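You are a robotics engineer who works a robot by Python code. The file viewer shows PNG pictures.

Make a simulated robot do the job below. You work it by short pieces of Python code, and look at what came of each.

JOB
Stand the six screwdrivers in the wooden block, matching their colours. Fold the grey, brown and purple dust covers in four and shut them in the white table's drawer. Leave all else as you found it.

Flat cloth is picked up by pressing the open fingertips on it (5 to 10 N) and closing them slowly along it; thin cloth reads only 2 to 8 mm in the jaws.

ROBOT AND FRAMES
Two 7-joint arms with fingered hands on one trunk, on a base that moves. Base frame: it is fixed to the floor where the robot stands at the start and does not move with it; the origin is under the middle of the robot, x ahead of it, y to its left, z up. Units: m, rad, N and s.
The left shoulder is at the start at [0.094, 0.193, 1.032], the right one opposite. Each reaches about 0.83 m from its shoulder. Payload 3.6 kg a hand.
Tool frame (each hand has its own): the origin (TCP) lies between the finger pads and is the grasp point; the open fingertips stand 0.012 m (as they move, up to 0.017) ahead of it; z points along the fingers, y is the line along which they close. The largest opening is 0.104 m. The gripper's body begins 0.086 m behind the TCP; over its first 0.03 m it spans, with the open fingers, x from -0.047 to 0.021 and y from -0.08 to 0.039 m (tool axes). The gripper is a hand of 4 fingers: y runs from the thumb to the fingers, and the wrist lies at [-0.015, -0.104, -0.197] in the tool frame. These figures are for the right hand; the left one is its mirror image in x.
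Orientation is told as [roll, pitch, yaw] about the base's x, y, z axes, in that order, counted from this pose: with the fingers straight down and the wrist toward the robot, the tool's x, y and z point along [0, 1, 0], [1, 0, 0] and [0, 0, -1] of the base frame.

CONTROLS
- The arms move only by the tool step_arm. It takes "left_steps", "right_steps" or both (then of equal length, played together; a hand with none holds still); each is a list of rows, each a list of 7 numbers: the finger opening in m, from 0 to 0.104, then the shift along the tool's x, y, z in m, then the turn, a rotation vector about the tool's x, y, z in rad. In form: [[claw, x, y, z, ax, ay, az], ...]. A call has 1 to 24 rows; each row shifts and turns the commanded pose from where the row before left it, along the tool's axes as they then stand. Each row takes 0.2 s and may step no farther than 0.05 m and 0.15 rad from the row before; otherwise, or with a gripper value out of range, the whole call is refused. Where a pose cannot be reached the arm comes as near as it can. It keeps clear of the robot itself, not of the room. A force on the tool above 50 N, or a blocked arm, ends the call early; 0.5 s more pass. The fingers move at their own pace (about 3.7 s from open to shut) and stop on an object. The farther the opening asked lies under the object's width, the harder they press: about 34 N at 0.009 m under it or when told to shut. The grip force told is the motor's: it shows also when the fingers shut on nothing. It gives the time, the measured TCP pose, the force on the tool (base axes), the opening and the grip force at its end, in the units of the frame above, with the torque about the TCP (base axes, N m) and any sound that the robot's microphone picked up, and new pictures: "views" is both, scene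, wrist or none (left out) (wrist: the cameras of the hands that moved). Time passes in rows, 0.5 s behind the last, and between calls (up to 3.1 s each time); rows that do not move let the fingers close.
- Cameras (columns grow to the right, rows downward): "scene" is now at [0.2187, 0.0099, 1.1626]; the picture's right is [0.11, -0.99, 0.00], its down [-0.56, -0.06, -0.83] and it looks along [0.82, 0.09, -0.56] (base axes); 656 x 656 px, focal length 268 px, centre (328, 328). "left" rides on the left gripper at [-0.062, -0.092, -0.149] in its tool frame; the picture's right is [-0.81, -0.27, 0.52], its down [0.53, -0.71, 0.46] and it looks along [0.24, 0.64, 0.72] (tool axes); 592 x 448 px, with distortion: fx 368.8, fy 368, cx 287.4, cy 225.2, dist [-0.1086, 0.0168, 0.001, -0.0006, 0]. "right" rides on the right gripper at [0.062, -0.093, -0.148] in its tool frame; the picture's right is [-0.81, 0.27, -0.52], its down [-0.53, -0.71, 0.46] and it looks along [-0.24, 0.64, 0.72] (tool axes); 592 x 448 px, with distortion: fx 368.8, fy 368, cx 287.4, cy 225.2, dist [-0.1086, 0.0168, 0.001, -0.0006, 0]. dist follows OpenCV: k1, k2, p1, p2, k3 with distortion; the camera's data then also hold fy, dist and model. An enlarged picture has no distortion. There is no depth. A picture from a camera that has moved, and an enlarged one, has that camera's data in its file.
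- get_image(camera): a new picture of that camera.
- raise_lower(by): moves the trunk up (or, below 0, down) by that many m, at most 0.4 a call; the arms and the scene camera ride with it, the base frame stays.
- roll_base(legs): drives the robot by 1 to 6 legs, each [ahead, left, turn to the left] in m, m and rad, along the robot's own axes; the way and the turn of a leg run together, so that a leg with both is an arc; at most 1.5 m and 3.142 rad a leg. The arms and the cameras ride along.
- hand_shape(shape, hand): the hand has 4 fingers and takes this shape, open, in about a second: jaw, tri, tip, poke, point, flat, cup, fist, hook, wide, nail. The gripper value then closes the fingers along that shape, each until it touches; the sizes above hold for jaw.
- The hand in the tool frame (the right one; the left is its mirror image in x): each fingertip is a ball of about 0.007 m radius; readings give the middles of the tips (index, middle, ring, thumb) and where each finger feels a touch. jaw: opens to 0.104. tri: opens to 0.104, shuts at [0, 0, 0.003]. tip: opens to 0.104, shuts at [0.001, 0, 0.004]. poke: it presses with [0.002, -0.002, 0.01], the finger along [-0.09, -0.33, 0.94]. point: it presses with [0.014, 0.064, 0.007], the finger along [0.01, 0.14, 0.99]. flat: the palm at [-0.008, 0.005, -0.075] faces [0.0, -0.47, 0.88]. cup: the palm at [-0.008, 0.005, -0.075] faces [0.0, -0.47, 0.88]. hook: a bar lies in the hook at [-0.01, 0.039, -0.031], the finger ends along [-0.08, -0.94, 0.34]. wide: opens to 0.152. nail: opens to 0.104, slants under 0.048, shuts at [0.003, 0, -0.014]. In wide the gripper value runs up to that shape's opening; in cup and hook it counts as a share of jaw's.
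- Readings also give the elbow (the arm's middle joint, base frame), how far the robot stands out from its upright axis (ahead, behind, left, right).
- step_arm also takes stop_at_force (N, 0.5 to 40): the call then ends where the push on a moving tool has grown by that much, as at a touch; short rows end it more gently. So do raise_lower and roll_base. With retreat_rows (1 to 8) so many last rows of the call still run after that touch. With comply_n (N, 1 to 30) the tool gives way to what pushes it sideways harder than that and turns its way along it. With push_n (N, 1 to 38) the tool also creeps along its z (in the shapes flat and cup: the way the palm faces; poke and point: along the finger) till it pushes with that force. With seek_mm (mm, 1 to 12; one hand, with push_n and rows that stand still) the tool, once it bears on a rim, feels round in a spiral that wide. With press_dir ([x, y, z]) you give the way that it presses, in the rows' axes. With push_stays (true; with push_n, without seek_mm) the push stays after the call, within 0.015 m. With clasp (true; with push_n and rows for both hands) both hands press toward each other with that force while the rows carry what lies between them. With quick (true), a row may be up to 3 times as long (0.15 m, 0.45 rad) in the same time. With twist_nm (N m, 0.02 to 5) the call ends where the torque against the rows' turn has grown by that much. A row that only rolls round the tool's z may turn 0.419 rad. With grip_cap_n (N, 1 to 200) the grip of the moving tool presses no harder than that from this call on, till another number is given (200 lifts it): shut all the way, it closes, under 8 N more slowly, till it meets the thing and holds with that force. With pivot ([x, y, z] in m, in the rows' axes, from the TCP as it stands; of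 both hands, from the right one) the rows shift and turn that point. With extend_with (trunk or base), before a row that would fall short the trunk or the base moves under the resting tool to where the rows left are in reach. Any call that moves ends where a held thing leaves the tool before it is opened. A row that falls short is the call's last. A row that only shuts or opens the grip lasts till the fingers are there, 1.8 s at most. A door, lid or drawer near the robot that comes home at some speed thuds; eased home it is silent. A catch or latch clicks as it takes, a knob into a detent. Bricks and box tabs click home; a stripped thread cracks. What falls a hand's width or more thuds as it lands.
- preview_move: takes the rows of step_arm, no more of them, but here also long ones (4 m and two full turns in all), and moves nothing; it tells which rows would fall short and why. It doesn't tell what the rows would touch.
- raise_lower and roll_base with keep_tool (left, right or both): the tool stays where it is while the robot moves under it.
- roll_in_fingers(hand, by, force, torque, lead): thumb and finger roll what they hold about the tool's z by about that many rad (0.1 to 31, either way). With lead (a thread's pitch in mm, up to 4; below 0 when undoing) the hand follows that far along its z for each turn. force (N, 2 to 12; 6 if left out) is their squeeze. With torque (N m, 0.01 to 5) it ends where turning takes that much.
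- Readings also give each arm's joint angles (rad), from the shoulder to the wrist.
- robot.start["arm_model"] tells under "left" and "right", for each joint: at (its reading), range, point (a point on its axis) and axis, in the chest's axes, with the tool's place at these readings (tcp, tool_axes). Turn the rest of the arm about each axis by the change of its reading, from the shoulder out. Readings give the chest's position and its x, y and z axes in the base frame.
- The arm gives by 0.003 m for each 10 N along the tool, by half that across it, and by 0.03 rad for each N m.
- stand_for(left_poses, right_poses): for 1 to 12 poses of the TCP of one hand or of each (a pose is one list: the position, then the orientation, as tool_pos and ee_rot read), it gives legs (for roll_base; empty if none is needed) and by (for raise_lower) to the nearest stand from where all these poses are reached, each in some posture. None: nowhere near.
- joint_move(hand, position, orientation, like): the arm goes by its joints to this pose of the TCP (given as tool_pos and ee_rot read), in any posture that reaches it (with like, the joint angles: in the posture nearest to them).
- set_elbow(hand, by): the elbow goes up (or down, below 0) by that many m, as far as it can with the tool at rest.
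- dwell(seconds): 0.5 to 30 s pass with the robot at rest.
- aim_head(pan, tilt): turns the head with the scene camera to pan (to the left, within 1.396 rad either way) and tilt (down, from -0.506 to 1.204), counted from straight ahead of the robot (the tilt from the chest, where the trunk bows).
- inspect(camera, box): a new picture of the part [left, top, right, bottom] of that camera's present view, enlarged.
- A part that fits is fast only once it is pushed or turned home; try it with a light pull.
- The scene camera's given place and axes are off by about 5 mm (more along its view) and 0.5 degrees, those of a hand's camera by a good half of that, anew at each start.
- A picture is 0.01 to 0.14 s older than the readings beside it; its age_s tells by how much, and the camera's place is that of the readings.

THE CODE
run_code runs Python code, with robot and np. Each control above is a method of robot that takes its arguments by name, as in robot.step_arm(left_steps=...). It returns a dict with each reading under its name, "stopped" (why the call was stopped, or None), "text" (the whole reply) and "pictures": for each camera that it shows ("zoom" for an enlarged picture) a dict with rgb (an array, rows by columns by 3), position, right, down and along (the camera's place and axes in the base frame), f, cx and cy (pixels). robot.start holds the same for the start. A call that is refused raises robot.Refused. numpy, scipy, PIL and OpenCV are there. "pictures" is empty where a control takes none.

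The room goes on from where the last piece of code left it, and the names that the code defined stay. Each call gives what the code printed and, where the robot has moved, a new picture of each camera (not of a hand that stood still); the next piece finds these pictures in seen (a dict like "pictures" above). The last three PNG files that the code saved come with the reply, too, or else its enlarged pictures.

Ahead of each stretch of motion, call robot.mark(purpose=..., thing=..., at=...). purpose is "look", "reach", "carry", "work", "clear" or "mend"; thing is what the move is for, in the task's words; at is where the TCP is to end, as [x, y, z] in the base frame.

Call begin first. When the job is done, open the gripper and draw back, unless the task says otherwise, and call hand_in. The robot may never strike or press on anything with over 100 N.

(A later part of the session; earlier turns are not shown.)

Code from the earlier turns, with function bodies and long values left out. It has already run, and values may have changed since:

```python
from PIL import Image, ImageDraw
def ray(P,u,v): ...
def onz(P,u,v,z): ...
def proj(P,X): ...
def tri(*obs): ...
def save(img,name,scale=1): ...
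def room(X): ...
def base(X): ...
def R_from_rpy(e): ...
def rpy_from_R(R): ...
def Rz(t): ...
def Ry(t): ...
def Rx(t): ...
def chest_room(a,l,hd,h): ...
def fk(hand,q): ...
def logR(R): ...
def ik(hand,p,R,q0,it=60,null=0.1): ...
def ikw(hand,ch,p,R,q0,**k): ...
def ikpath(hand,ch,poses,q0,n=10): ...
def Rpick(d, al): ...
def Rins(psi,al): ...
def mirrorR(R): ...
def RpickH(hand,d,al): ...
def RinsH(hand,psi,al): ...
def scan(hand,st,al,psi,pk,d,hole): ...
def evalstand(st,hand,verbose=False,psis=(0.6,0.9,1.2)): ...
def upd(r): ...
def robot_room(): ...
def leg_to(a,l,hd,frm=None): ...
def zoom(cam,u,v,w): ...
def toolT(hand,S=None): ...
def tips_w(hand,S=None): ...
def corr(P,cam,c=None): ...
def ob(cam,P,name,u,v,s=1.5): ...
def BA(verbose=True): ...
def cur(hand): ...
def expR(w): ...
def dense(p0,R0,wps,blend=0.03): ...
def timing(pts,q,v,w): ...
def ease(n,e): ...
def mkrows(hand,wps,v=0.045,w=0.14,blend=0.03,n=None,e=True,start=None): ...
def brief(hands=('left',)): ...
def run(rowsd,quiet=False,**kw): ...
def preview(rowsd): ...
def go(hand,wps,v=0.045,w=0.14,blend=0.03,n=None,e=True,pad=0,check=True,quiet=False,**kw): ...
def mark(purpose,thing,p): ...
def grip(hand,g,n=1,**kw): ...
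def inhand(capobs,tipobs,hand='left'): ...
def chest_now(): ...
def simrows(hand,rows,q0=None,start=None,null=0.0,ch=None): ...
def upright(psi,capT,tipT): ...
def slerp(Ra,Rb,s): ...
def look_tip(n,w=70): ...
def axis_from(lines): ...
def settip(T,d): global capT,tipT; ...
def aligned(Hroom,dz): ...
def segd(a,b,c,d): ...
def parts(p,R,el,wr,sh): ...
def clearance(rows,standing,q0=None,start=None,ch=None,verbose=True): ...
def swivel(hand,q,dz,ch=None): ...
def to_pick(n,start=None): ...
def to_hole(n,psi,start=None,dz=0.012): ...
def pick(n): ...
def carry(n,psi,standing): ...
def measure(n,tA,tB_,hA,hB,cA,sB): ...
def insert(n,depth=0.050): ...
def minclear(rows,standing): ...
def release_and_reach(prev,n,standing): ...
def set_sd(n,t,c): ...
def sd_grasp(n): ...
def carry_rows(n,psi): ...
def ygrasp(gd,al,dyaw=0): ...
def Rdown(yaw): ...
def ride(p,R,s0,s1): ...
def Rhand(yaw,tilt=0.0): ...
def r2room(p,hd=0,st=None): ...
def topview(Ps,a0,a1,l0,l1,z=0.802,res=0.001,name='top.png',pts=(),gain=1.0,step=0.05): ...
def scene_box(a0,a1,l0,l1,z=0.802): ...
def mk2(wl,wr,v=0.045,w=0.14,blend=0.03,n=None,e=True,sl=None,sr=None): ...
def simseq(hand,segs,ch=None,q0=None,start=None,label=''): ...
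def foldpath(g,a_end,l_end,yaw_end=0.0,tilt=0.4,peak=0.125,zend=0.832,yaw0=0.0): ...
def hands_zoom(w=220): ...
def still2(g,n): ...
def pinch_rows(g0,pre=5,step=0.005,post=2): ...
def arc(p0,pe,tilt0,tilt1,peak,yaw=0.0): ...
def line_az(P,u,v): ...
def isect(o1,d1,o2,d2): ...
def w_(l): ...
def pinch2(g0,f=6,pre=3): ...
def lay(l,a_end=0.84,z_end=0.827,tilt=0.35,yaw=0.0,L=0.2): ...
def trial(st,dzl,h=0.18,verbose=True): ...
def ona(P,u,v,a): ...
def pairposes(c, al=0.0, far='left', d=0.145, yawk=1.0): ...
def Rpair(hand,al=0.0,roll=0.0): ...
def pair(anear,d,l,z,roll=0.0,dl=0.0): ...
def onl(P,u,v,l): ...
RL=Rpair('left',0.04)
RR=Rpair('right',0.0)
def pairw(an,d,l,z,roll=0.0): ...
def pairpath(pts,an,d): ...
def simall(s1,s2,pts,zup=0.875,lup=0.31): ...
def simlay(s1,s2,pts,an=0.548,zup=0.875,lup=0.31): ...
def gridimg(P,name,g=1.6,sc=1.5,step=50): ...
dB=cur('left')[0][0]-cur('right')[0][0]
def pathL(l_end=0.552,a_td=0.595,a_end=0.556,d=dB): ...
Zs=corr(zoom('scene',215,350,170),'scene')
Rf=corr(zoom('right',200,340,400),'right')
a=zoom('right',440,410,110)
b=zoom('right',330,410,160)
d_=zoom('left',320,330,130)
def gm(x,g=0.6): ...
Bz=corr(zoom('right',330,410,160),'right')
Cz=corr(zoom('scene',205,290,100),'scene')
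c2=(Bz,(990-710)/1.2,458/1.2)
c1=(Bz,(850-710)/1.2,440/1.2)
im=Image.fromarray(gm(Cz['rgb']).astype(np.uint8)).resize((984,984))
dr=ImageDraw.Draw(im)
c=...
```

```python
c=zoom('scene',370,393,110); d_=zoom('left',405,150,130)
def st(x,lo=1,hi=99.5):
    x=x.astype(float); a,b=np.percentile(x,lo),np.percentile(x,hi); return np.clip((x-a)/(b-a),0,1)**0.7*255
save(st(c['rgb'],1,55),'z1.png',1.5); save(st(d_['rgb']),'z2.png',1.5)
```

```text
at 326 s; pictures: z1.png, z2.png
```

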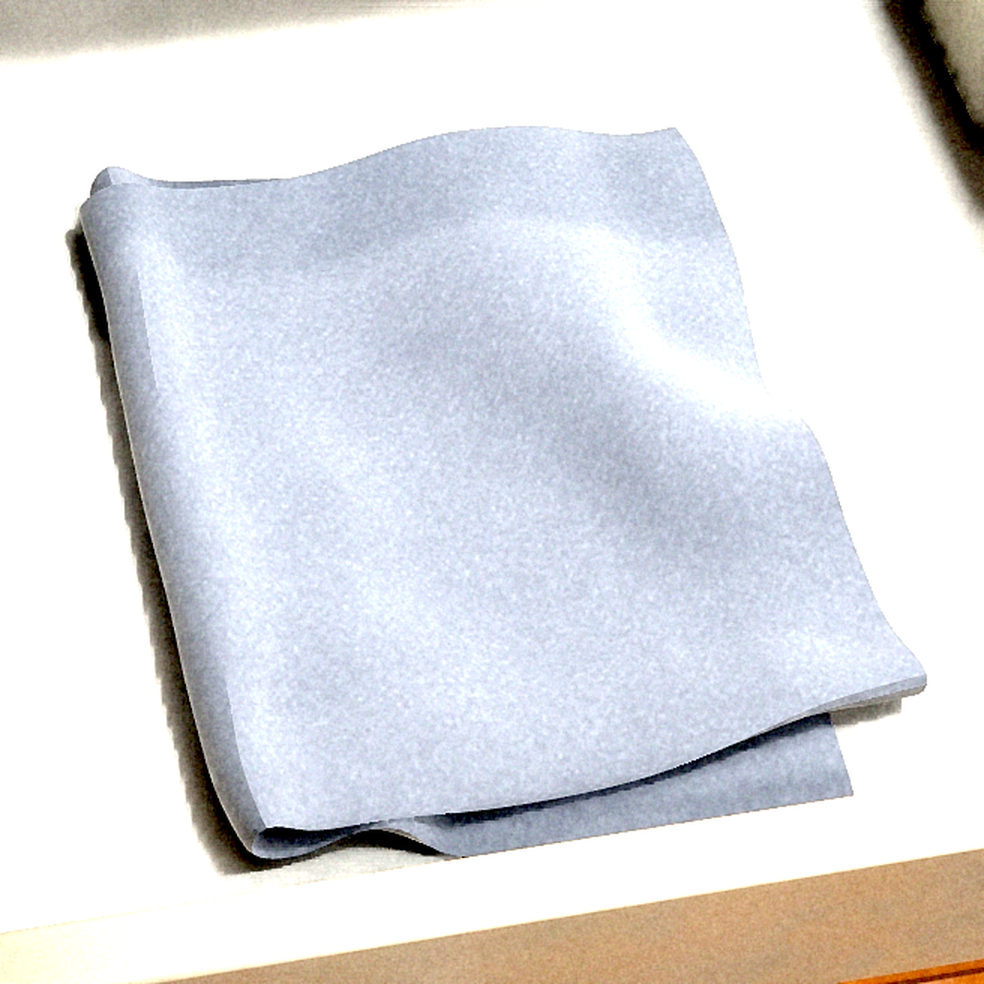

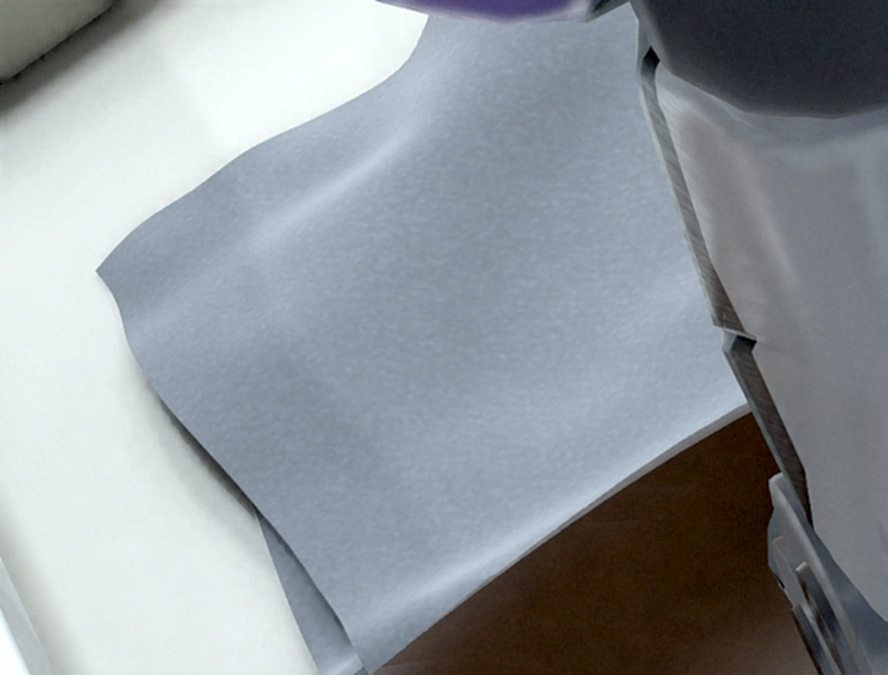

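```python
s2=robot_room()
def packet(an,l_end,d=dB):
    P=[(l_end+0.235,1.03,0),(l_end+0.18,0.985,0.02),(l_end+0.095,0.89,0.10),(l_end+0.03,0.843,0.18),(l_end,0.832,0.2)]
    return pairpath(P,an,d)
for s3,le in [((0.335,0.35,-0.10),0.27),((0.335,0.35,0.0),0.25),((0.335,0.33,-0.06),0.23)]:
    print('---',s3); ch=chest_room(*s3,0.18); wl,wr=packet(0.825,le); cl=le+0.19
    st=ride(*cur('left'),s2,s3); print(' ride',st[0].round(3))
    q,st=simseq('left',[wl[:1],wl[1:],[(wl[-1][0]+[0,0,0.06],RL),(np.array([0.90,cl+0.17,0.90]),Rhand(-0.6))],[(np.array([0.915,cl-0.02,0.8135]),Rhand(-0.6))],[(np.array([1.03,s3[1]+0.19,1.20]),Rhand(-0.6,0.4))],[(np.array([0.775,s3[1]+0.19,0.94]),Rhand(-0.6,0.2))],[(np.array([0.955,s3[1]+0.19,0.83]),Rhand(-0.6,0.3))]],ch=ch,start=st)
    st=ride(*cur('right'),s2,s3); print(' ride',st[0].round(3))
    q,st=simseq('right',[wr[:1],wr[1:],[(wr[-1][0]+[0,0,0.06],RR),(np.array([0.945,cl-0.02,0.86]),Rhand(0.2)),(np.array([0.945,cl-0.02,0.8135]),Rhand(0.2))],[(np.array([0.945,le,0.97]),Rhand(0.6)),(np.array([0.945,le-0.15,0.90]),Rhand(0.9))],[(np.array([1.03,s3[1]-0.19,1.20]),Rhand(0.9,0.4))],[(np.array([0.775,s3[1]-0.19,0.94]),Rhand(0.9,0.2))],[(np.array([0.955,s3[1]-0.19,0.83]),Rhand(0.9,0.3))]],ch=ch,start=st)
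```

```text
--- (0.335, 0.35, -0.1)
 ride [0.947 0.546 1.036]
 left [0.95 0.5  1.03] [ 1.65  0.6  -0.72  1.04  1.56 -1.67 -1.14] m 0.34 e 0.000 elb [0.69 0.67 1.14] l[0.67 0.67] zmin 1.14 wr [0.96 0.61 1.23]
 left [0.95 0.27 0.83] [ 1.65 -0.16 -0.96  0.22  1.27 -1.17 -1.27] m 0.19 e 0.000 elb [0.7  0.43 1.12] l[0.43 0.66] zmin 1.08 wr [0.96 0.33 1.05]
 left [0.9  0.63 0.9 ] [ 0.99  1.08 -0.56  1.63  1.3  -1.02 -0.23] m 0.40 e 0.000 elb [0.55 0.79 1.09] l[0.48 0.79] zmin 1.05 wr [0.82 0.7  1.1 ]
 left [0.92 0.44 0.81] [ 1.06  0.62 -0.78  1.56  0.77 -1.01  0.13] m 0.85 e 0.000 elb [0.6  0.68 1.01] l[0.68 0.78] zmin 1.01 wr [0.84 0.51 1.01]
 left [1.03 0.54 1.2 ] [ 1.7   0.71 -0.5   1.31  1.23 -1.27 -0.2 ] m 0.74 e 0.000 elb [0.67 0.7  1.16] l[0.69 0.72] zmin 1.01 wr [0.9  0.65 1.34]
 left [0.78 0.54 0.94] [ 0.32  1.41 -0.19  2.35  0.88 -0.68  0.49] m 0.17 e 0.000 elb [0.47 0.84 1.15] l[0.72 0.84] zmin 1.10 wr [0.67 0.63 1.11]
 left [0.96 0.54 0.83] [ 0.91  0.81 -0.6   1.47  1.18 -0.6  -0.33] m 0.24 e 0.000 elb [0.56 0.74 1.02] l[0.74 0.83] zmin 1.02 wr [0.83 0.64 0.99]
 ride [0.821 0.532 1.036]
 right [0.82 0.5  1.03] [ 2.   -0.01 -1.51  1.21  1.85 -1.05 -0.52] m 0.39 e 0.000 elb [0.69 0.15 1.21] l[0.15 0.15] zmin 1.21 wr [0.84 0.4  1.23]
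 right [0.82 0.27 0.83] [ 1.49  0.59 -1.42  1.33  2.02 -0.93 -1.28] m 0.45 e 0.000 elb [ 0.6  -0.02  1.08] l[-0.02 0.13] zmin 1.08 wr [0.84 0.13 1.  ]
 right [0.94 0.44 0.81] [ 1.65 -0.14 -1.74  0.87  0.79 -0.86  1.06] m 0.26 e 0.000 elb [0.67 0.2  1.1 ] l[-0.02 0.20] zmin 1.10 wr [0.85 0.4  1.01]
 right [0.94 0.12 0.9 ] [ 1.74  0.66 -1.48  1.1   1.84 -0.9  -0.73] m 0.35 e 0.000 elb [ 0.61 -0.04  1.14] l[-0.04 0.17] zmin 1.11 wr [0.89 0.03 1.1 ]
 right [1.03 0.16 1.2 ] [ 2.12  0.42 -1.22  0.61  2.07 -1.16 -0.86] m 0.58 e 0.000 elb [0.66 0.02 1.26] l[-0.04 0.02] zmin 1.15 wr [0.93 0.02 1.34]
 right [0.78 0.16 0.94] [ 1.69  1.21 -1.55  2.08  1.51 -0.56 -0.21] m 0.44 e 0.000 elb [ 0.48 -0.14  1.17] l[-0.14 -0.01] zmin 1.17 wr [0.7  0.04 1.11]
 right [0.96 0.16 0.83] [ 1.46  0.6  -1.3   1.    2.1  -0.65 -1.16] m 0.52 e 0.000 elb [ 0.6  -0.02  1.08] l[-0.13 -0.02] zmin 1.08 wr [0.87 0.03 0.99]
--- (0.335, 0.35, 0.0)
 ride [0.924 0.606 1.036]
 left [0.95 0.48 1.03] [ 1.72  0.4  -0.77  0.9   1.52 -1.64 -1.17] m 0.35 e 0.000 elb [0.69 0.65 1.15] l[0.65 0.70] zmin 1.14 wr [0.96 0.59 1.23]
 left [0.95 0.25 0.83] [ 1.68 -0.37 -1.    0.04  1.3  -1.13 -1.33] m 0.00 e 0.033 elb [0.67 0.41 1.14] l[0.41 0.64] zmin 1.11 wr [0.93 0.32 1.04]
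 left [0.9  0.61 0.9 ] [ 2.97 -0.4  -0.62  0.03  1.66 -1.56 -3.  ] m 0.00 e 1.254 elb [0.53 0.4  1.45] l[0.40 0.42] zmin 1.15 wr [0.7  0.3  1.67]
 left [0.92 0.42 0.81] [ 2.97 -0.4  -0.85  0.03  1.43 -1.86 -3.  ] m 0.00 e 1.244 elb [0.54 0.4  1.45] l[0.40 0.41] zmin 1.45 wr [0.7  0.3  1.67]
 left [1.03 0.54 1.2 ] [ 1.72  0.5  -0.42  1.2   1.11 -1.32 -0.28] m 0.00 e 1.242 elb [0.67 0.68 1.16] l[0.40 0.68] zmin 1.13 wr [0.9  0.65 1.34]
 left [0.78 0.54 0.94] [ 0.52  0.94 -0.17  2.29  0.95 -1.09  0.11] m 0.22 e 0.000 elb [0.44 0.79 1.02] l[0.69 0.79] zmin 1.02 wr [0.67 0.63 1.11]
 left [0.96 0.54 0.83] [ 0.93  0.57 -0.45  1.38  1.08 -0.78 -0.49] m 0.30 e 0.000 elb [0.55 0.7  0.99] l[0.70 0.78] zmin 0.99 wr [0.83 0.64 0.99]
 ride [0.8   0.58  1.037]
 right [0.82 0.48 1.03] [ 2.    0.2  -1.52  1.39  1.83 -1.03 -0.44] m 0.39 e 0.000 elb [0.71 0.12 1.21] l[0.12 0.19] zmin 1.21 wr [0.84 0.38 1.23]
 right [0.82 0.25 0.83] [ 1.46  0.78 -1.41  1.43  2.07 -0.9  -1.31] m 0.66 e 0.000 elb [ 0.61 -0.04  1.09] l[-0.04 0.10] zmin 1.09 wr [0.84 0.11 1.  ]
 right [0.94 0.42 0.81] [ 1.63  0.09 -1.66  1.1   0.69 -0.94  1.14] m 0.49 e 0.000 elb [0.69 0.16 1.1 ] l[-0.04 0.16] zmin 1.10 wr [0.85 0.38 1.01]
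 right [0.94 0.1  0.9 ] [ 1.72  0.85 -1.46  1.19  1.87 -0.88 -0.75] m 0.58 e 0.000 elb [ 0.61 -0.06  1.15] l[-0.06 0.13] zmin 1.11 wr [0.89 0.01 1.1 ]
 right [1.03 0.16 1.2 ] [ 2.1   0.63 -1.24  0.83  2.05 -1.12 -0.76] m 0.80 e 0.000 elb [ 0.66 -0.    1.25] l[-0.06 -0.00] zmin 1.16 wr [0.93 0.02 1.34]
 right [0.78 0.16 0.94] [ 1.67  1.36 -1.55  2.14  1.5  -0.52 -0.19] m 0.37 e 0.000 elb [ 0.48 -0.14  1.18] l[-0.14 -0.03] zmin 1.18 wr [0.7  0.04 1.11]
 right [0.96 0.16 0.83] [ 1.42  0.77 -1.31  1.13  2.15 -0.58 -1.14] m 0.45 e 0.000 elb [ 0.6  -0.04  1.08] l[-0.14 -0.04] zmin 1.08 wr [0.87 0.03 0.99]
--- (0.335, 0.33, -0.06)
 ride [0.938 0.55  1.036]
 left [0.95 0.46 1.03] [ 1.68  0.5  -0.75  1.    1.54 -1.65 -1.13] m 0.36 e 0.000 elb [0.69 0.63 1.14] l[0.63 0.66] zmin 1.14 wr [0.96 0.57 1.23]
 left [0.95 0.23 0.83] [ 1.59 -0.14 -1.03  0.43  1.24 -1.19 -1.11] m 0.25 e 0.022 elb [0.69 0.43 1.1 ] l[0.43 0.63] zmin 1.09 wr [0.94 0.3  1.04]
 left [0.9  0.59 0.9 ] [ 2.97 -0.4  -0.6   0.03  1.65 -1.92 -3.  ] m 0.00 e 1.239 elb [0.54 0.37 1.45] l[0.37 0.40] zmin 1.14 wr [0.7  0.26 1.67]
 left [0.92 0.4  0.81] [ 2.97 -0.4  -0.81  0.03  1.43 -1.53 -3.  ] m 0.00 e 1.277 elb [0.54 0.37 1.45] l[0.37 0.38] zmin 1.45 wr [0.7  0.26 1.67]
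 left [1.03 0.52 1.2 ] [ 1.67  0.55 -0.34  1.27  1.08 -1.37 -0.26] m 0.00 e 1.279 elb [0.68 0.66 1.15] l[0.37 0.66] zmin 1.10 wr [0.9  0.63 1.34]
 left [0.78 0.52 0.94] [ 0.37  0.88  0.03  2.33  0.95 -1.15  0.06] m 0.19 e 0.000 elb [0.44 0.76 1.01] l[0.67 0.76] zmin 1.01 wr [0.67 0.61 1.11]
 left [0.96 0.52 0.83] [ 0.84  0.58 -0.32  1.43  1.05 -0.81 -0.5 ] m 0.27 e 0.000 elb [0.55 0.67 0.98] l[0.67 0.75] zmin 0.98 wr [0.83 0.62 0.99]
 ride [0.813 0.531 1.036]
 right [0.82 0.46 1.03] [ 2.    0.11 -1.51  1.32  1.84 -1.04 -0.49] m 0.40 e 0.000 elb [0.7  0.11 1.21] l[0.11 0.15] zmin 1.21 wr [0.84 0.36 1.23]
 right [0.82 0.23 0.83] [ 1.48  0.68 -1.41  1.37  2.05 -0.94 -1.32] m 0.57 e 0.000 elb [ 0.6  -0.05  1.08] l[-0.05 0.09] zmin 1.08 wr [0.84 0.09 1.  ]
 right [0.94 0.4  0.81] [ 1.65 -0.   -1.7   1.02  0.74 -0.9   1.1 ] m 0.40 e 0.000 elb [0.68 0.15 1.1 ] l[-0.06 0.15] zmin 1.10 wr [0.85 0.36 1.01]
 right [0.94 0.08 0.9 ] [ 1.73  0.75 -1.46  1.12  1.86 -0.91 -0.77] m 0.48 e 0.000 elb [ 0.61 -0.07  1.15] l[-0.07 0.12] zmin 1.11 wr [ 0.89 -0.01  1.1 ]
 right [1.03 0.14 1.2 ] [ 2.11  0.51 -1.23  0.71  2.06 -1.14 -0.82] m 0.68 e 0.000 elb [ 0.66 -0.01  1.25] l[-0.07 -0.01] zmin 1.15 wr [ 0.93 -0.    1.34]
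 right [0.78 0.14 0.94] [ 1.69  1.27 -1.55  2.1   1.5  -0.54 -0.2 ] m 0.41 e 0.000 elb [ 0.48 -0.16  1.17] l[-0.16 -0.04] zmin 1.17 wr [0.7  0.02 1.11]
 right [0.96 0.14 0.83] [ 1.44  0.67 -1.3   1.06  2.12 -0.62 -1.15] m 0.49 e 0.000 elb [ 0.6  -0.05  1.08] l[-0.16 -0.05] zmin 1.08 wr [0.87 0.01 0.99]
at 326 s; pictures: none, as the robot has not moved
```

```python
wl,wr=packet(0.82,0.165)
mark('mend','brown dust cover',wl[-1][0])
r=upd(robot.roll_base(legs=[leg_to(0.335,0.22,-0.12)])); print(r['stopped'],robot_room()); brief(('left','right'))
rows=mk2(wl,wr,v=0.028); print(len(rows['left']),preview(rows))
simseq('left',[wl]); simseq('right',[wr])
Z=zoom('scene',215,335,200); save(gm(Z['rgb']),'z1.png',1.2)
```

```text
None [ 0.3326  0.2164 -0.126 ]
left p [0.948  0.402  1.0355] rpy [ 0.037  0.005 -1.478] F [-0.   0.1  0.2] w 0.0 gf 33.9 q [1.62, 0.696, -0.681, 1.105, 1.564, -1.655, -1.07] elb [0.68 0.56 1.14]
right p [0.8218 0.391  1.0359] rpy [0.003 0.002 1.658] F [0.2 0.4 0. ] w 0.0 gf 33.9 q [1.993, -0.138, -1.471, 1.042, 1.904, -1.133, -0.675] elb [0.68 0.05 1.21]
13 True
 left [0.95 0.16 0.83] [ 1.54  0.07 -0.97  0.63  1.24 -1.24 -1.1 ] m 0.33 e 0.000 elb [0.7  0.36 1.09] l[0.36 0.55] zmin 1.08 wr [0.95 0.23 1.05]
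 right [0.82 0.16 0.83] [ 1.5   0.51 -1.44  1.32  1.99 -0.91 -1.23] m 0.28 e 0.000 elb [ 0.6  -0.14  1.08] l[-0.14 0.05] zmin 1.08 wr [0.83 0.02 1.  ]
at 328 s; pictures: scene, right, left, z1.png
```

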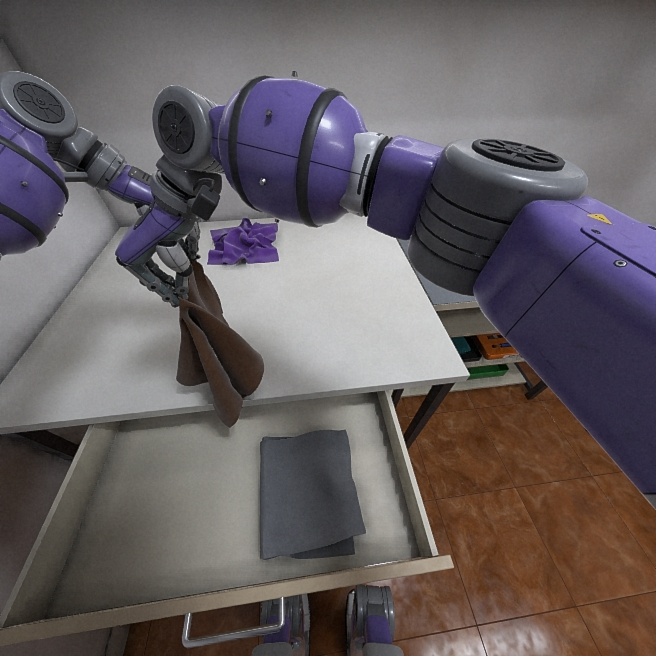

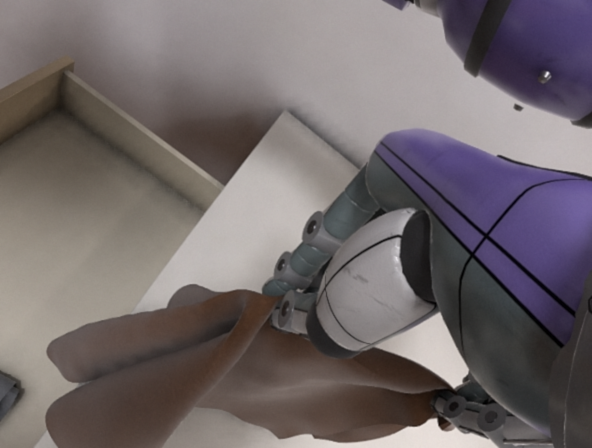

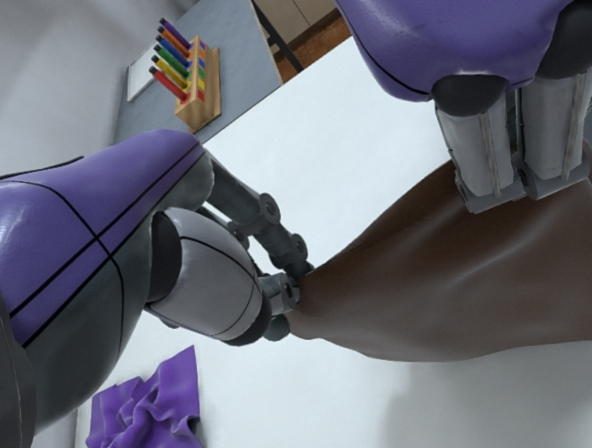

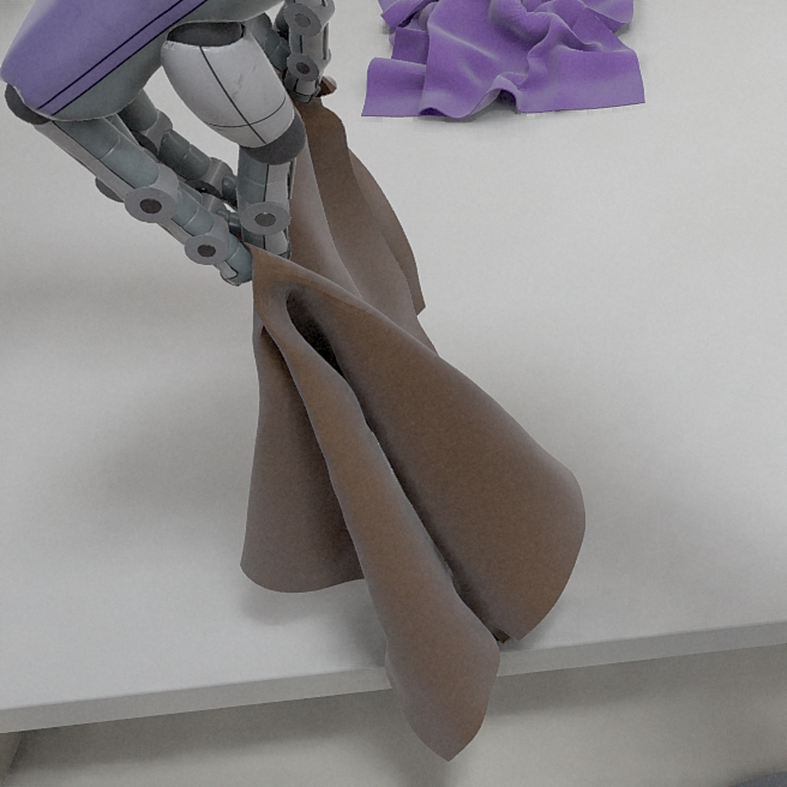

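```python
r=run(rows)
S,Z=scene_box(0.72,1.02,0.10,0.48)
topview([S,Z],0.68,1.05,0.05,0.55,z=0.808,res=0.0006,name='top.png',gain=1.5)
```

```text
left p [0.9459 0.1655 0.8326] rpy [ 0.038  0.201 -1.572] F [-0.2 -0.1  0.2] w 0.0 gf 33.9 q [1.532, 0.063, -0.934, 0.634, 1.203, -1.258, -1.098] elb [0.7  0.36 1.08]
right p [0.8199 0.1647 0.8317] rpy [-0.002 -0.196  1.571] F [-0.2  0.7  0.6] w 0.0 gf 33.7 q [1.501, 0.506, -1.435, 1.323, 1.974, -0.913, -1.227] elb [ 0.6  -0.14  1.08]
at 334 s; pictures: scene, right, left, top.png
```

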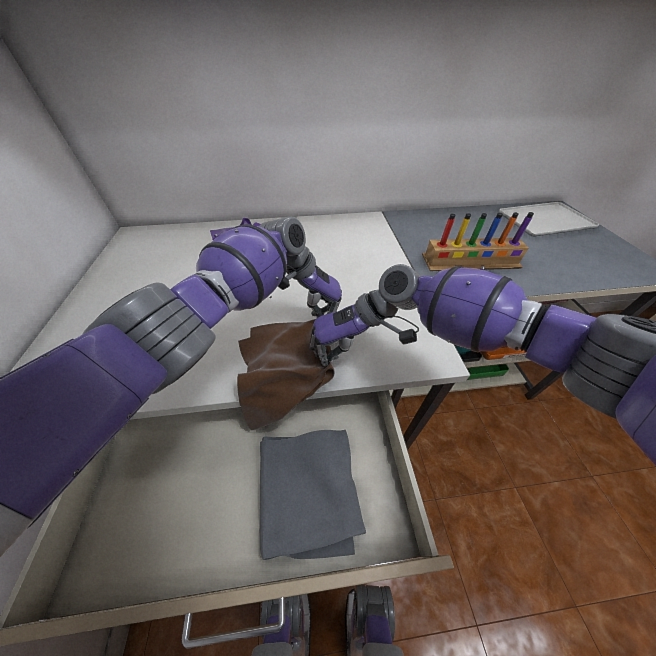

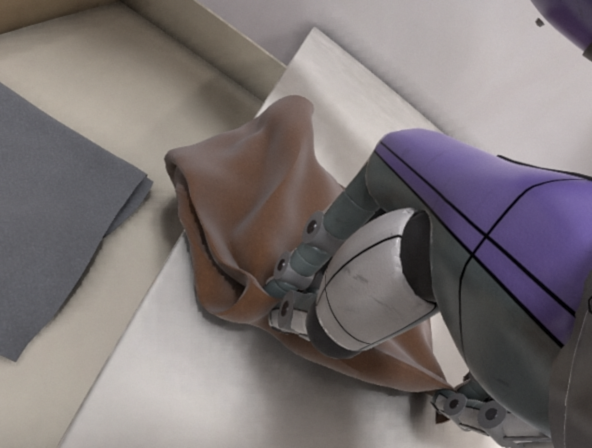

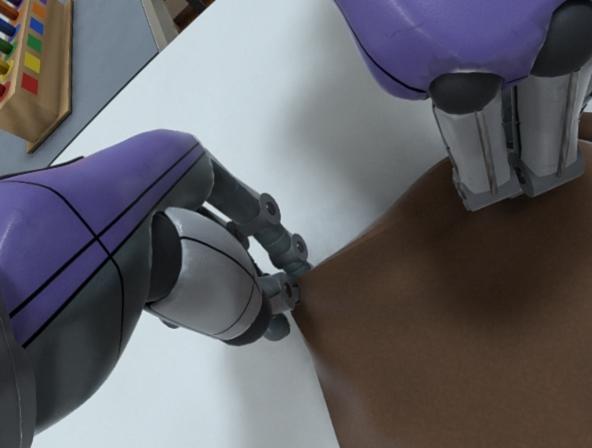

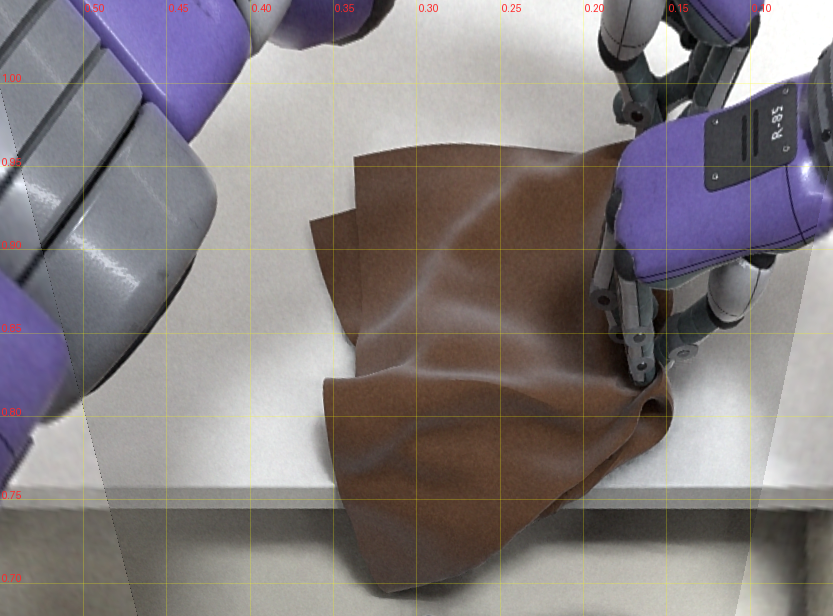

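```python
pl,Rl_=cur('left'); pr,Rr_=cur('right')
PC=np.array([0.932,0.319,0.8145]); RC=Rhand(0.12); RCl=Rhand(-0.52)
wl=[(pl-Rl_[:,2]*0.035+[0.01,0,0],Rl_,0.03),(np.array([0.955,0.24,0.90]),Rhand(-1.35)),(np.array([0.92,0.42,0.90]),Rhand(-0.8)),(np.array([0.895,0.48,0.88]),RCl)]
wr=[(pr-Rr_[:,2]*0.035,Rr_,0.03),(np.array([0.835,0.17,0.89]),Rhand(1.2)),(np.array([0.91,0.29,0.875]),Rhand(0.3)),(PC+[0,0,0.025],RC),(PC+[0,0,0.012],RC)]
simseq('left',[wl]); simseq('right',[wr])
rows=mk2(wl,wr,v=0.04); print(len(rows['left']))
def tcppath(h,rws):
    p_,R_=cur(h); o=[]
    for x in rws: p_=p_+R_@np.array(x[1:4]); R_=R_@expR(x[4:7]); o.append((p_.copy(),R_.copy()))
    return o
def handpts(h,p_,R_):
    s=1 if h=='right' else -1
    L=np.array([[0,0,0],[0,0.04,-0.05],[-0.03*s,0.03,-0.08],[0,-0.04,-0.06],[-0.015*s,-0.03,-0.11],[-0.015*s,-0.104,-0.197],[0.062*s,-0.092,-0.149]])
    return p_+L@R_.T
def mindist(rows):
    return [round(float(np.linalg.norm(handpts('left',*a)[:,None]-handpts('right',*b)[None],axis=2).min()),3) for a,b in zip(tcppath('left',rows['left']),tcppath('right',rows['right']))]
print(mindist(rows)); print(preview(rows))
```

```text
left [0.9  0.48 0.88] [ 0.88  1.05 -0.5   1.69  1.15 -0.99 -0.06] m 0.45 e 0.000 elb [0.54 0.65 1.07] l[0.36 0.65] zmin 1.05 wr [0.81 0.54 1.08]
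 right [0.93 0.32 0.83] [ 1.66 -0.19 -1.71  0.89  0.74 -0.96  1.15] m 0.21 e 0.000 elb [0.66 0.07 1.1 ] l[-0.15 0.07] zmin 1.09 wr [0.83 0.29 1.02]
14
[0.095, 0.101, 0.103, 0.095, 0.087, 0.082, 0.079, 0.077, 0.083, 0.097, 0.111, 0.122, 0.119, 0.125]
True
at 334 s; pictures: scene
```

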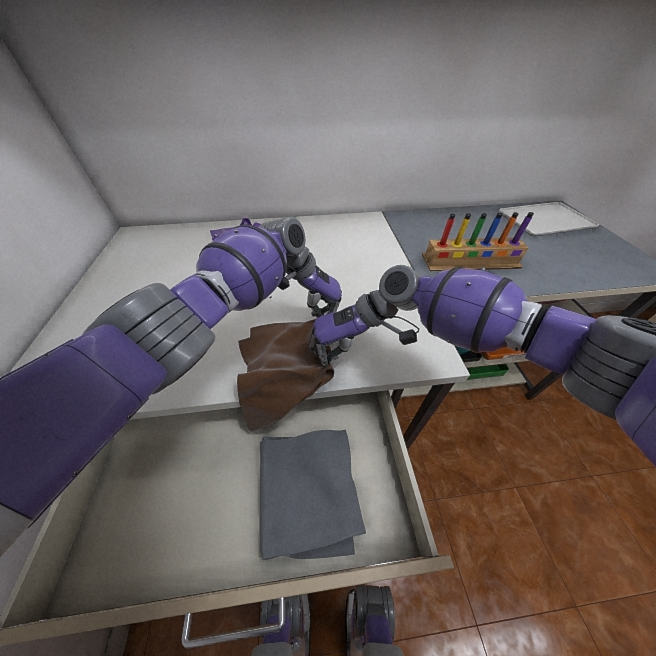

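```python
mark('mend','brown dust cover',PC)
L_=mkrows('left',wl,n=13); R__=mkrows('right',wr,n=17); L_+=[[0.03,0,0,0,0,0,0]]*4
rows={'left':L_,'right':R__}; print(mindist(rows), max(np.linalg.norm(x[1:4]) for x in L_), max(np.linalg.norm(x[4:]) for x in L_))
assert preview(rows)
run(still2(0.03,1),quiet=True)
r=run(rows)
S,Z=scene_box(0.72,1.02,0.10,0.48)
topview([S,Z],0.68,1.05,0.05,0.55,z=0.805,res=0.0006,name='top.png',gain=1.5,pts=[PC])
Lc=corr(robot.get_image(camera='left')['pictures']['left'],'left'); Rc=corr(robot.get_image(camera='right')['pictures']['right'],'right')
topview([Rc],0.86,1.0,0.25,0.42,z=0.804,res=0.00025,name='top2.png',gain=1.6,pts=[PC],step=0.01)
```

```text
[0.098, 0.104, 0.104, 0.099, 0.102, 0.108, 0.114, 0.123, 0.137, 0.151, 0.162, 0.169, 0.168, 0.151, 0.13, 0.122, 0.125] 0.034343848370751114 0.10684752930884661
left p [0.8948 0.4791 0.8795] rpy [ 0.002 -0.004 -0.523] F [0.  0.  0.3] w 0.03 gf 0.0 q [0.901, 1.072, -0.543, 1.693, 1.161, -0.962, -0.049] elb [0.54 0.66 1.08]
right p [0.9324 0.3193 0.8279] rpy [0.007 0.    0.126] F [0.2 0.7 0. ] w 0.0296 gf 0.1 q [1.607, -0.185, -1.613, 0.887, 0.672, -0.983, 1.101] elb [0.65 0.07 1.1 ]
at 339 s; pictures: scene, right, left, top.png, top2.png
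```

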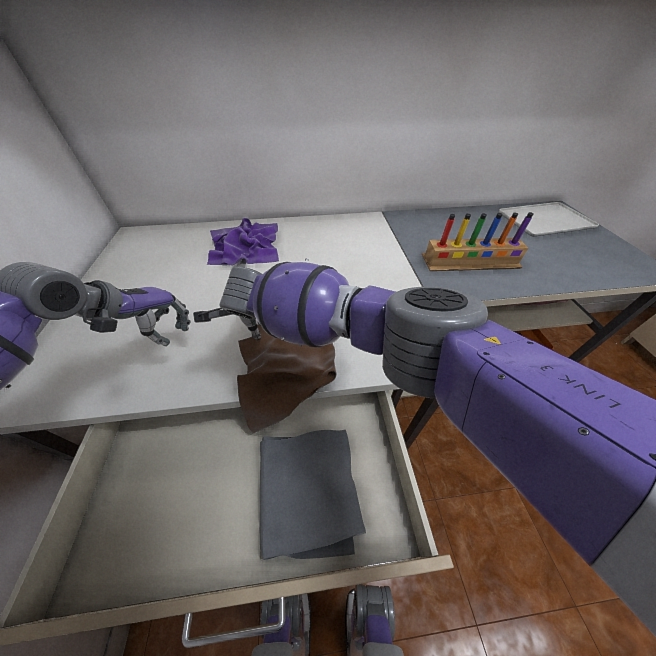

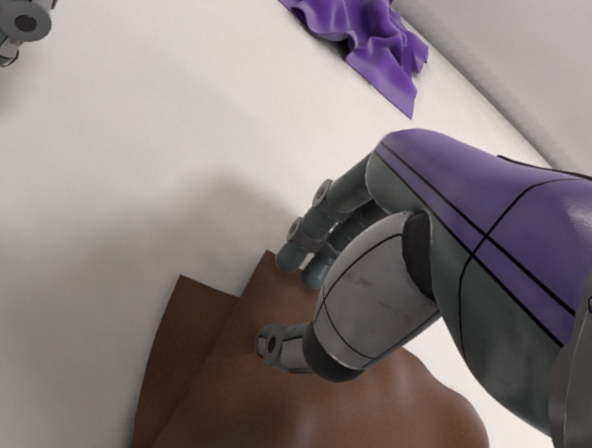

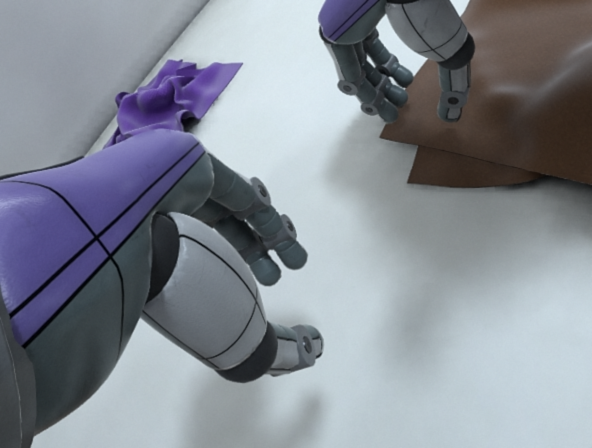

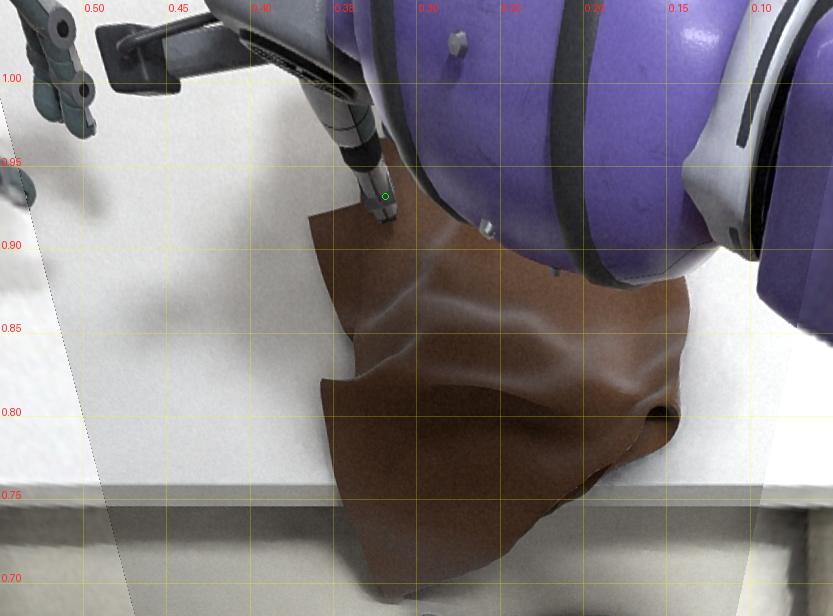

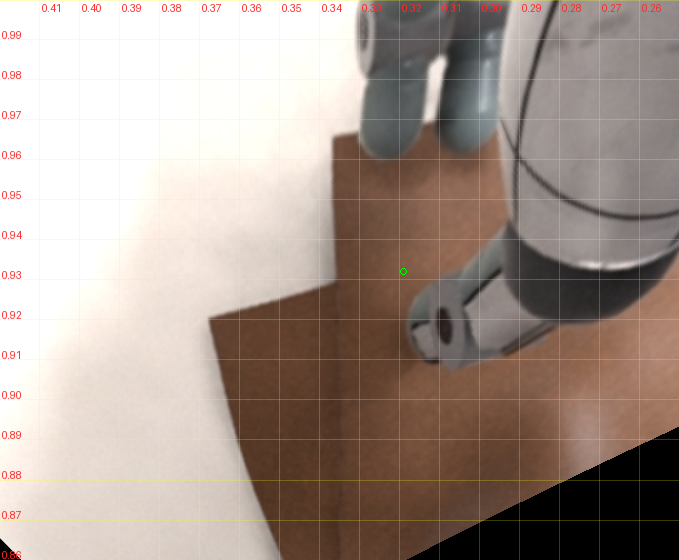

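```python
PC=np.array([0.936,0.317,0.8142])
go('right',[(PC,RC,0.03)],n=2,quiet=True)
def pinch1(h,g0,f=6,pre=3):
    r=run({h:[[g0,0,0,0,0,0,0]]*pre+[[0.0,0,0,0,0,0,0]]*2},push_n=f); return r
r=pinch1('right',0.03,5.5)
p_,R_=cur('right')
go('right',[(p_+[0,-0.003,0.02],RC,0.0),(np.array([0.938,0.295,0.87]),Rhand(0.2))],v=0.025)
a=zoom('left',440,120,260); b=zoom('right',250,300,260); save(np.hstack([gm(a['rgb']),gm(b['rgb'])]),'hands.png')
```

```text
right p [0.9364 0.3171 0.8139] rpy [-0.002  0.     0.117] F [ 0.5 -0.1  6. ] w 0.0 gf 33.9 q [1.581, -0.218, -1.613, 0.799, 0.661, -0.946, 1.08] elb [0.65 0.08 1.09]
right p [0.937  0.2951 0.8676] rpy [-0.003 -0.002  0.197] F [-0.   0.9 -0.1] w 0.0 gf 34.4 q [1.665, -0.065, -1.553, 1.059, 0.721, -1.04, 1.002] elb [0.66 0.03 1.11]
at 344 s; pictures: scene, right, hands.png
```

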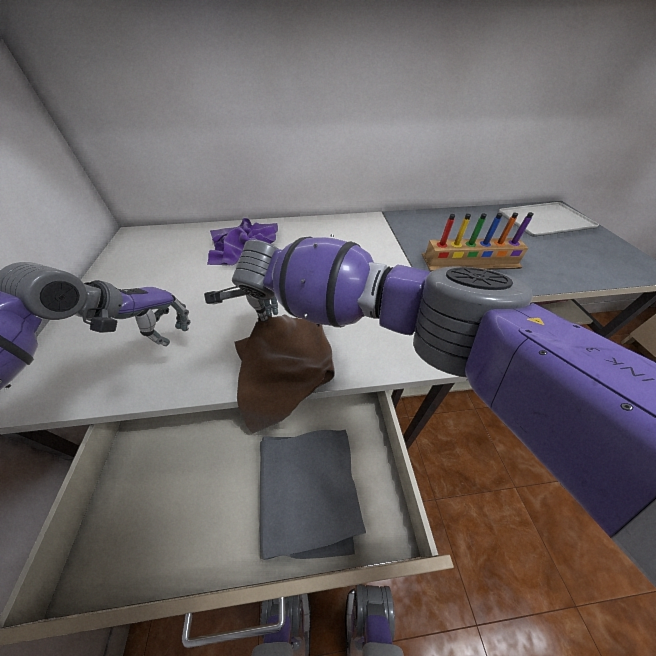

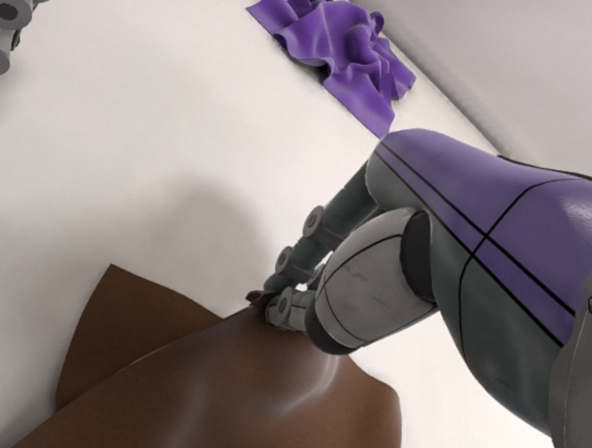

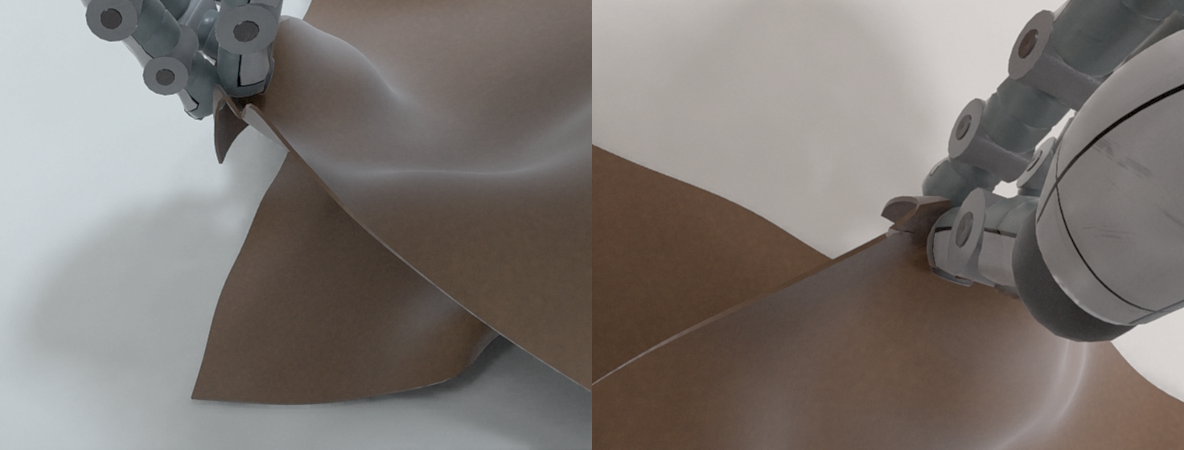

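```python
A_=corr(a,'left'); B_=corr(robot.get_image(camera='right')['pictures']['right'],'right')
X,e=tri((A_,192,398),(B_,110,264)); cb=room(X); print(cb.round(4),e)
e1=room(onz(A_,250,230,0.804))-room(onz(A_,192,398,0.804)); e2=room(onz(A_,350,400,0.804))-room(onz(A_,192,398,0.804))
e1/=np.linalg.norm(e1); e2/=np.linalg.norm(e2); dg=(e1+e2)/np.linalg.norm(e1+e2); print(e1.round(2),e2.round(2),dg.round(2))
yawc=np.arctan2(dg[1],dg[0])+np.pi/2; print(yawc)
PL=cb+dg*0.034; PL[2]=0.8135; RCl=Rhand(float(np.clip(yawc,-0.7,-0.4))); print(PL)
mark('mend','brown dust cover',PL)
wl=[(PL+[0,0.05,0.06],RCl,0.03),(PL+[0,0,0.03],RCl),(PL+[0,0,0.012],RCl)]
wr=[(np.array([0.94,0.22,0.925]),Rhand(0.4),0.0),(np.array([0.94,0.12,0.945]),Rhand(0.65))]
rows=mk2(wl,wr,v=0.03); print(mindist(rows)); assert preview(rows); r=run(rows)
Lc=corr(robot.get_image(camera='left')['pictures']['left'],'left')
topview([Lc],0.83,0.98,0.27,0.44,z=0.804,res=0.00025,name='top2.png',gain=1.6,pts=[PL],step=0.01)
```

```text
[0.9178 0.3769 0.8043] [0.0, 0.0]
[ 0.25 -0.97  0.  ] [-0.95 -0.32  0.  ] [-0.47 -0.88  0.  ]
-0.4928875004599087
[0.9017 0.3469 0.8135]
[0.145, 0.151, 0.159, 0.167, 0.178, 0.19, 0.207, 0.219]
left p [0.902  0.3468 0.8257] rpy [-0.002  0.    -0.495] F [-0.   0.1  0.3] w 0.03 gf 0.1 q [0.969, 0.74, -0.696, 1.682, 0.747, -1.035, 0.243] elb [0.58 0.58 1.01]
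right p [0.9405 0.1197 0.9445] rpy [0.002 0.    0.646] F [-0.   0.9 -0.2] w 0.0 gf 34.0 q [1.785, 0.473, -1.452, 1.356, 1.307, -0.911, 0.131] elb [ 0.64 -0.13  1.15]
at 346 s; pictures: scene, right, left, top2.png
```

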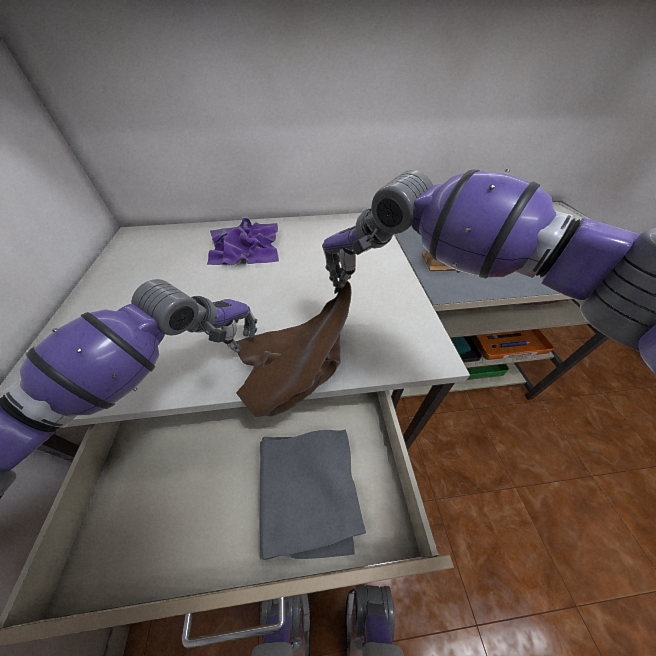

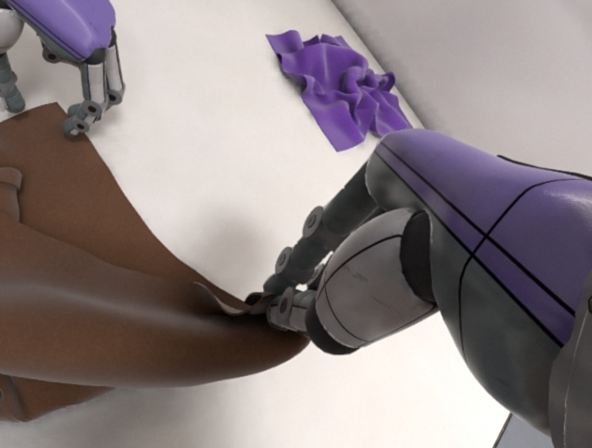

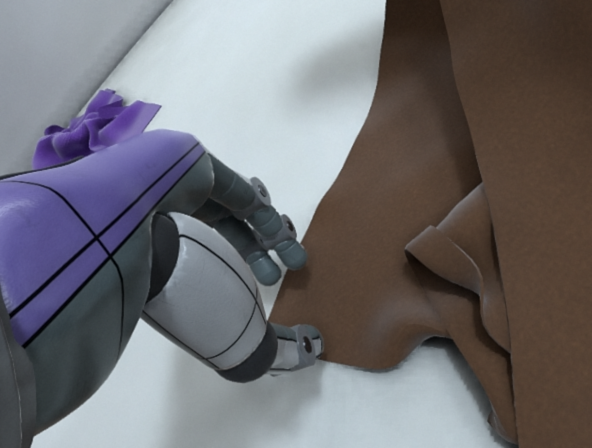

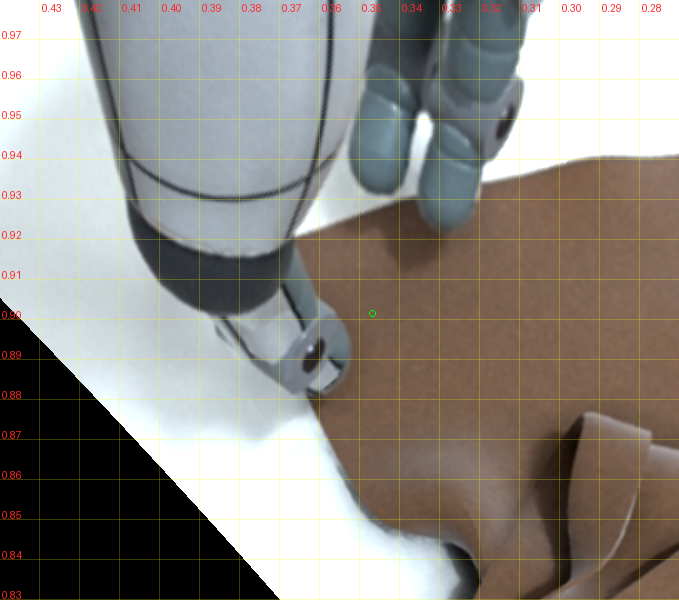

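```python
PL=PL+[-0.003,-0.004,0]
go('left',[(PL,RCl,0.03)],n=2,quiet=True)
r=pinch1('left',0.03,5.5)
pl,_=cur('left'); pr,_=cur('right')
mark('mend','brown dust cover',[1.0,0.39,1.21])
RHl=Ry(-0.35)@Rhand(-0.5); RHr=Ry(-0.35)@Rhand(0.7)
wl=[(pl+[0.003,0.003,0.03],RCl,0.0),(np.array([0.93,0.385,0.97]),Ry(-0.1)@Rhand(-0.5)),(np.array([1.0,0.39,1.21]),RHl)]
wr=[(np.array([0.94,0.05,0.99]),Ry(-0.1)@Rhand(0.7),0.0),(np.array([1.0,0.035,1.21]),RHr)]
rows=mk2(wl,wr,v=0.035)
print([round(float(np.linalg.norm(a[0]-b[0])),3) for a,b in zip(tcppath('left',rows['left']),tcppath('right',rows['right']))])
simseq('left',[wl]); simseq('right',[wr])
assert preview(rows); r=run(rows)
```

```text
left p [0.8993 0.3436 0.8118] rpy [-0.002 -0.002 -0.487] F [0.  0.  3.4] w 0.0 gf 34.1 q [0.946, 0.724, -0.703, 1.669, 0.714, -1.011, 0.257] elb [0.58 0.58 1.01]
[0.27, 0.287, 0.309, 0.33, 0.34, 0.344, 0.345, 0.346, 0.348, 0.349, 0.351, 0.353, 0.354, 0.355]
 left [1.   0.39 1.21] [ 1.71  0.73 -0.55  1.56  0.97 -1.44  0.04] m 0.57 e 0.000 elb [0.68 0.57 1.17] l[0.57 0.61] zmin 1.02 wr [0.85 0.45 1.37]
 right [1.   0.04 1.21] [ 2.13  0.55 -1.25  1.2   1.51 -1.05 -0.24] m 0.83 e 0.000 elb [ 0.62 -0.15  1.26] l[-0.18 -0.15] zmin 1.16 wr [ 0.87 -0.04  1.37]
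left p [1.     0.3836 1.2094] rpy [ 0.171 -0.304 -0.534] F [  0.1 -10.1  -0.2] w 0.0 gf 34.0 q [1.716, 0.714, -0.555, 1.557, 0.963, -1.443, 0.045] elb [0.68 0.56 1.17]
right p [0.9996 0.0394 1.2101] rpy [-0.223 -0.267  0.739] F [-0.3 10.8 -0.3] w 0.0 gf 33.7 q [2.122, 0.545, -1.227, 1.196, 1.506, -1.054, -0.248] elb [ 0.63 -0.15  1.25]
at 354 s; pictures: scene, right, left
```

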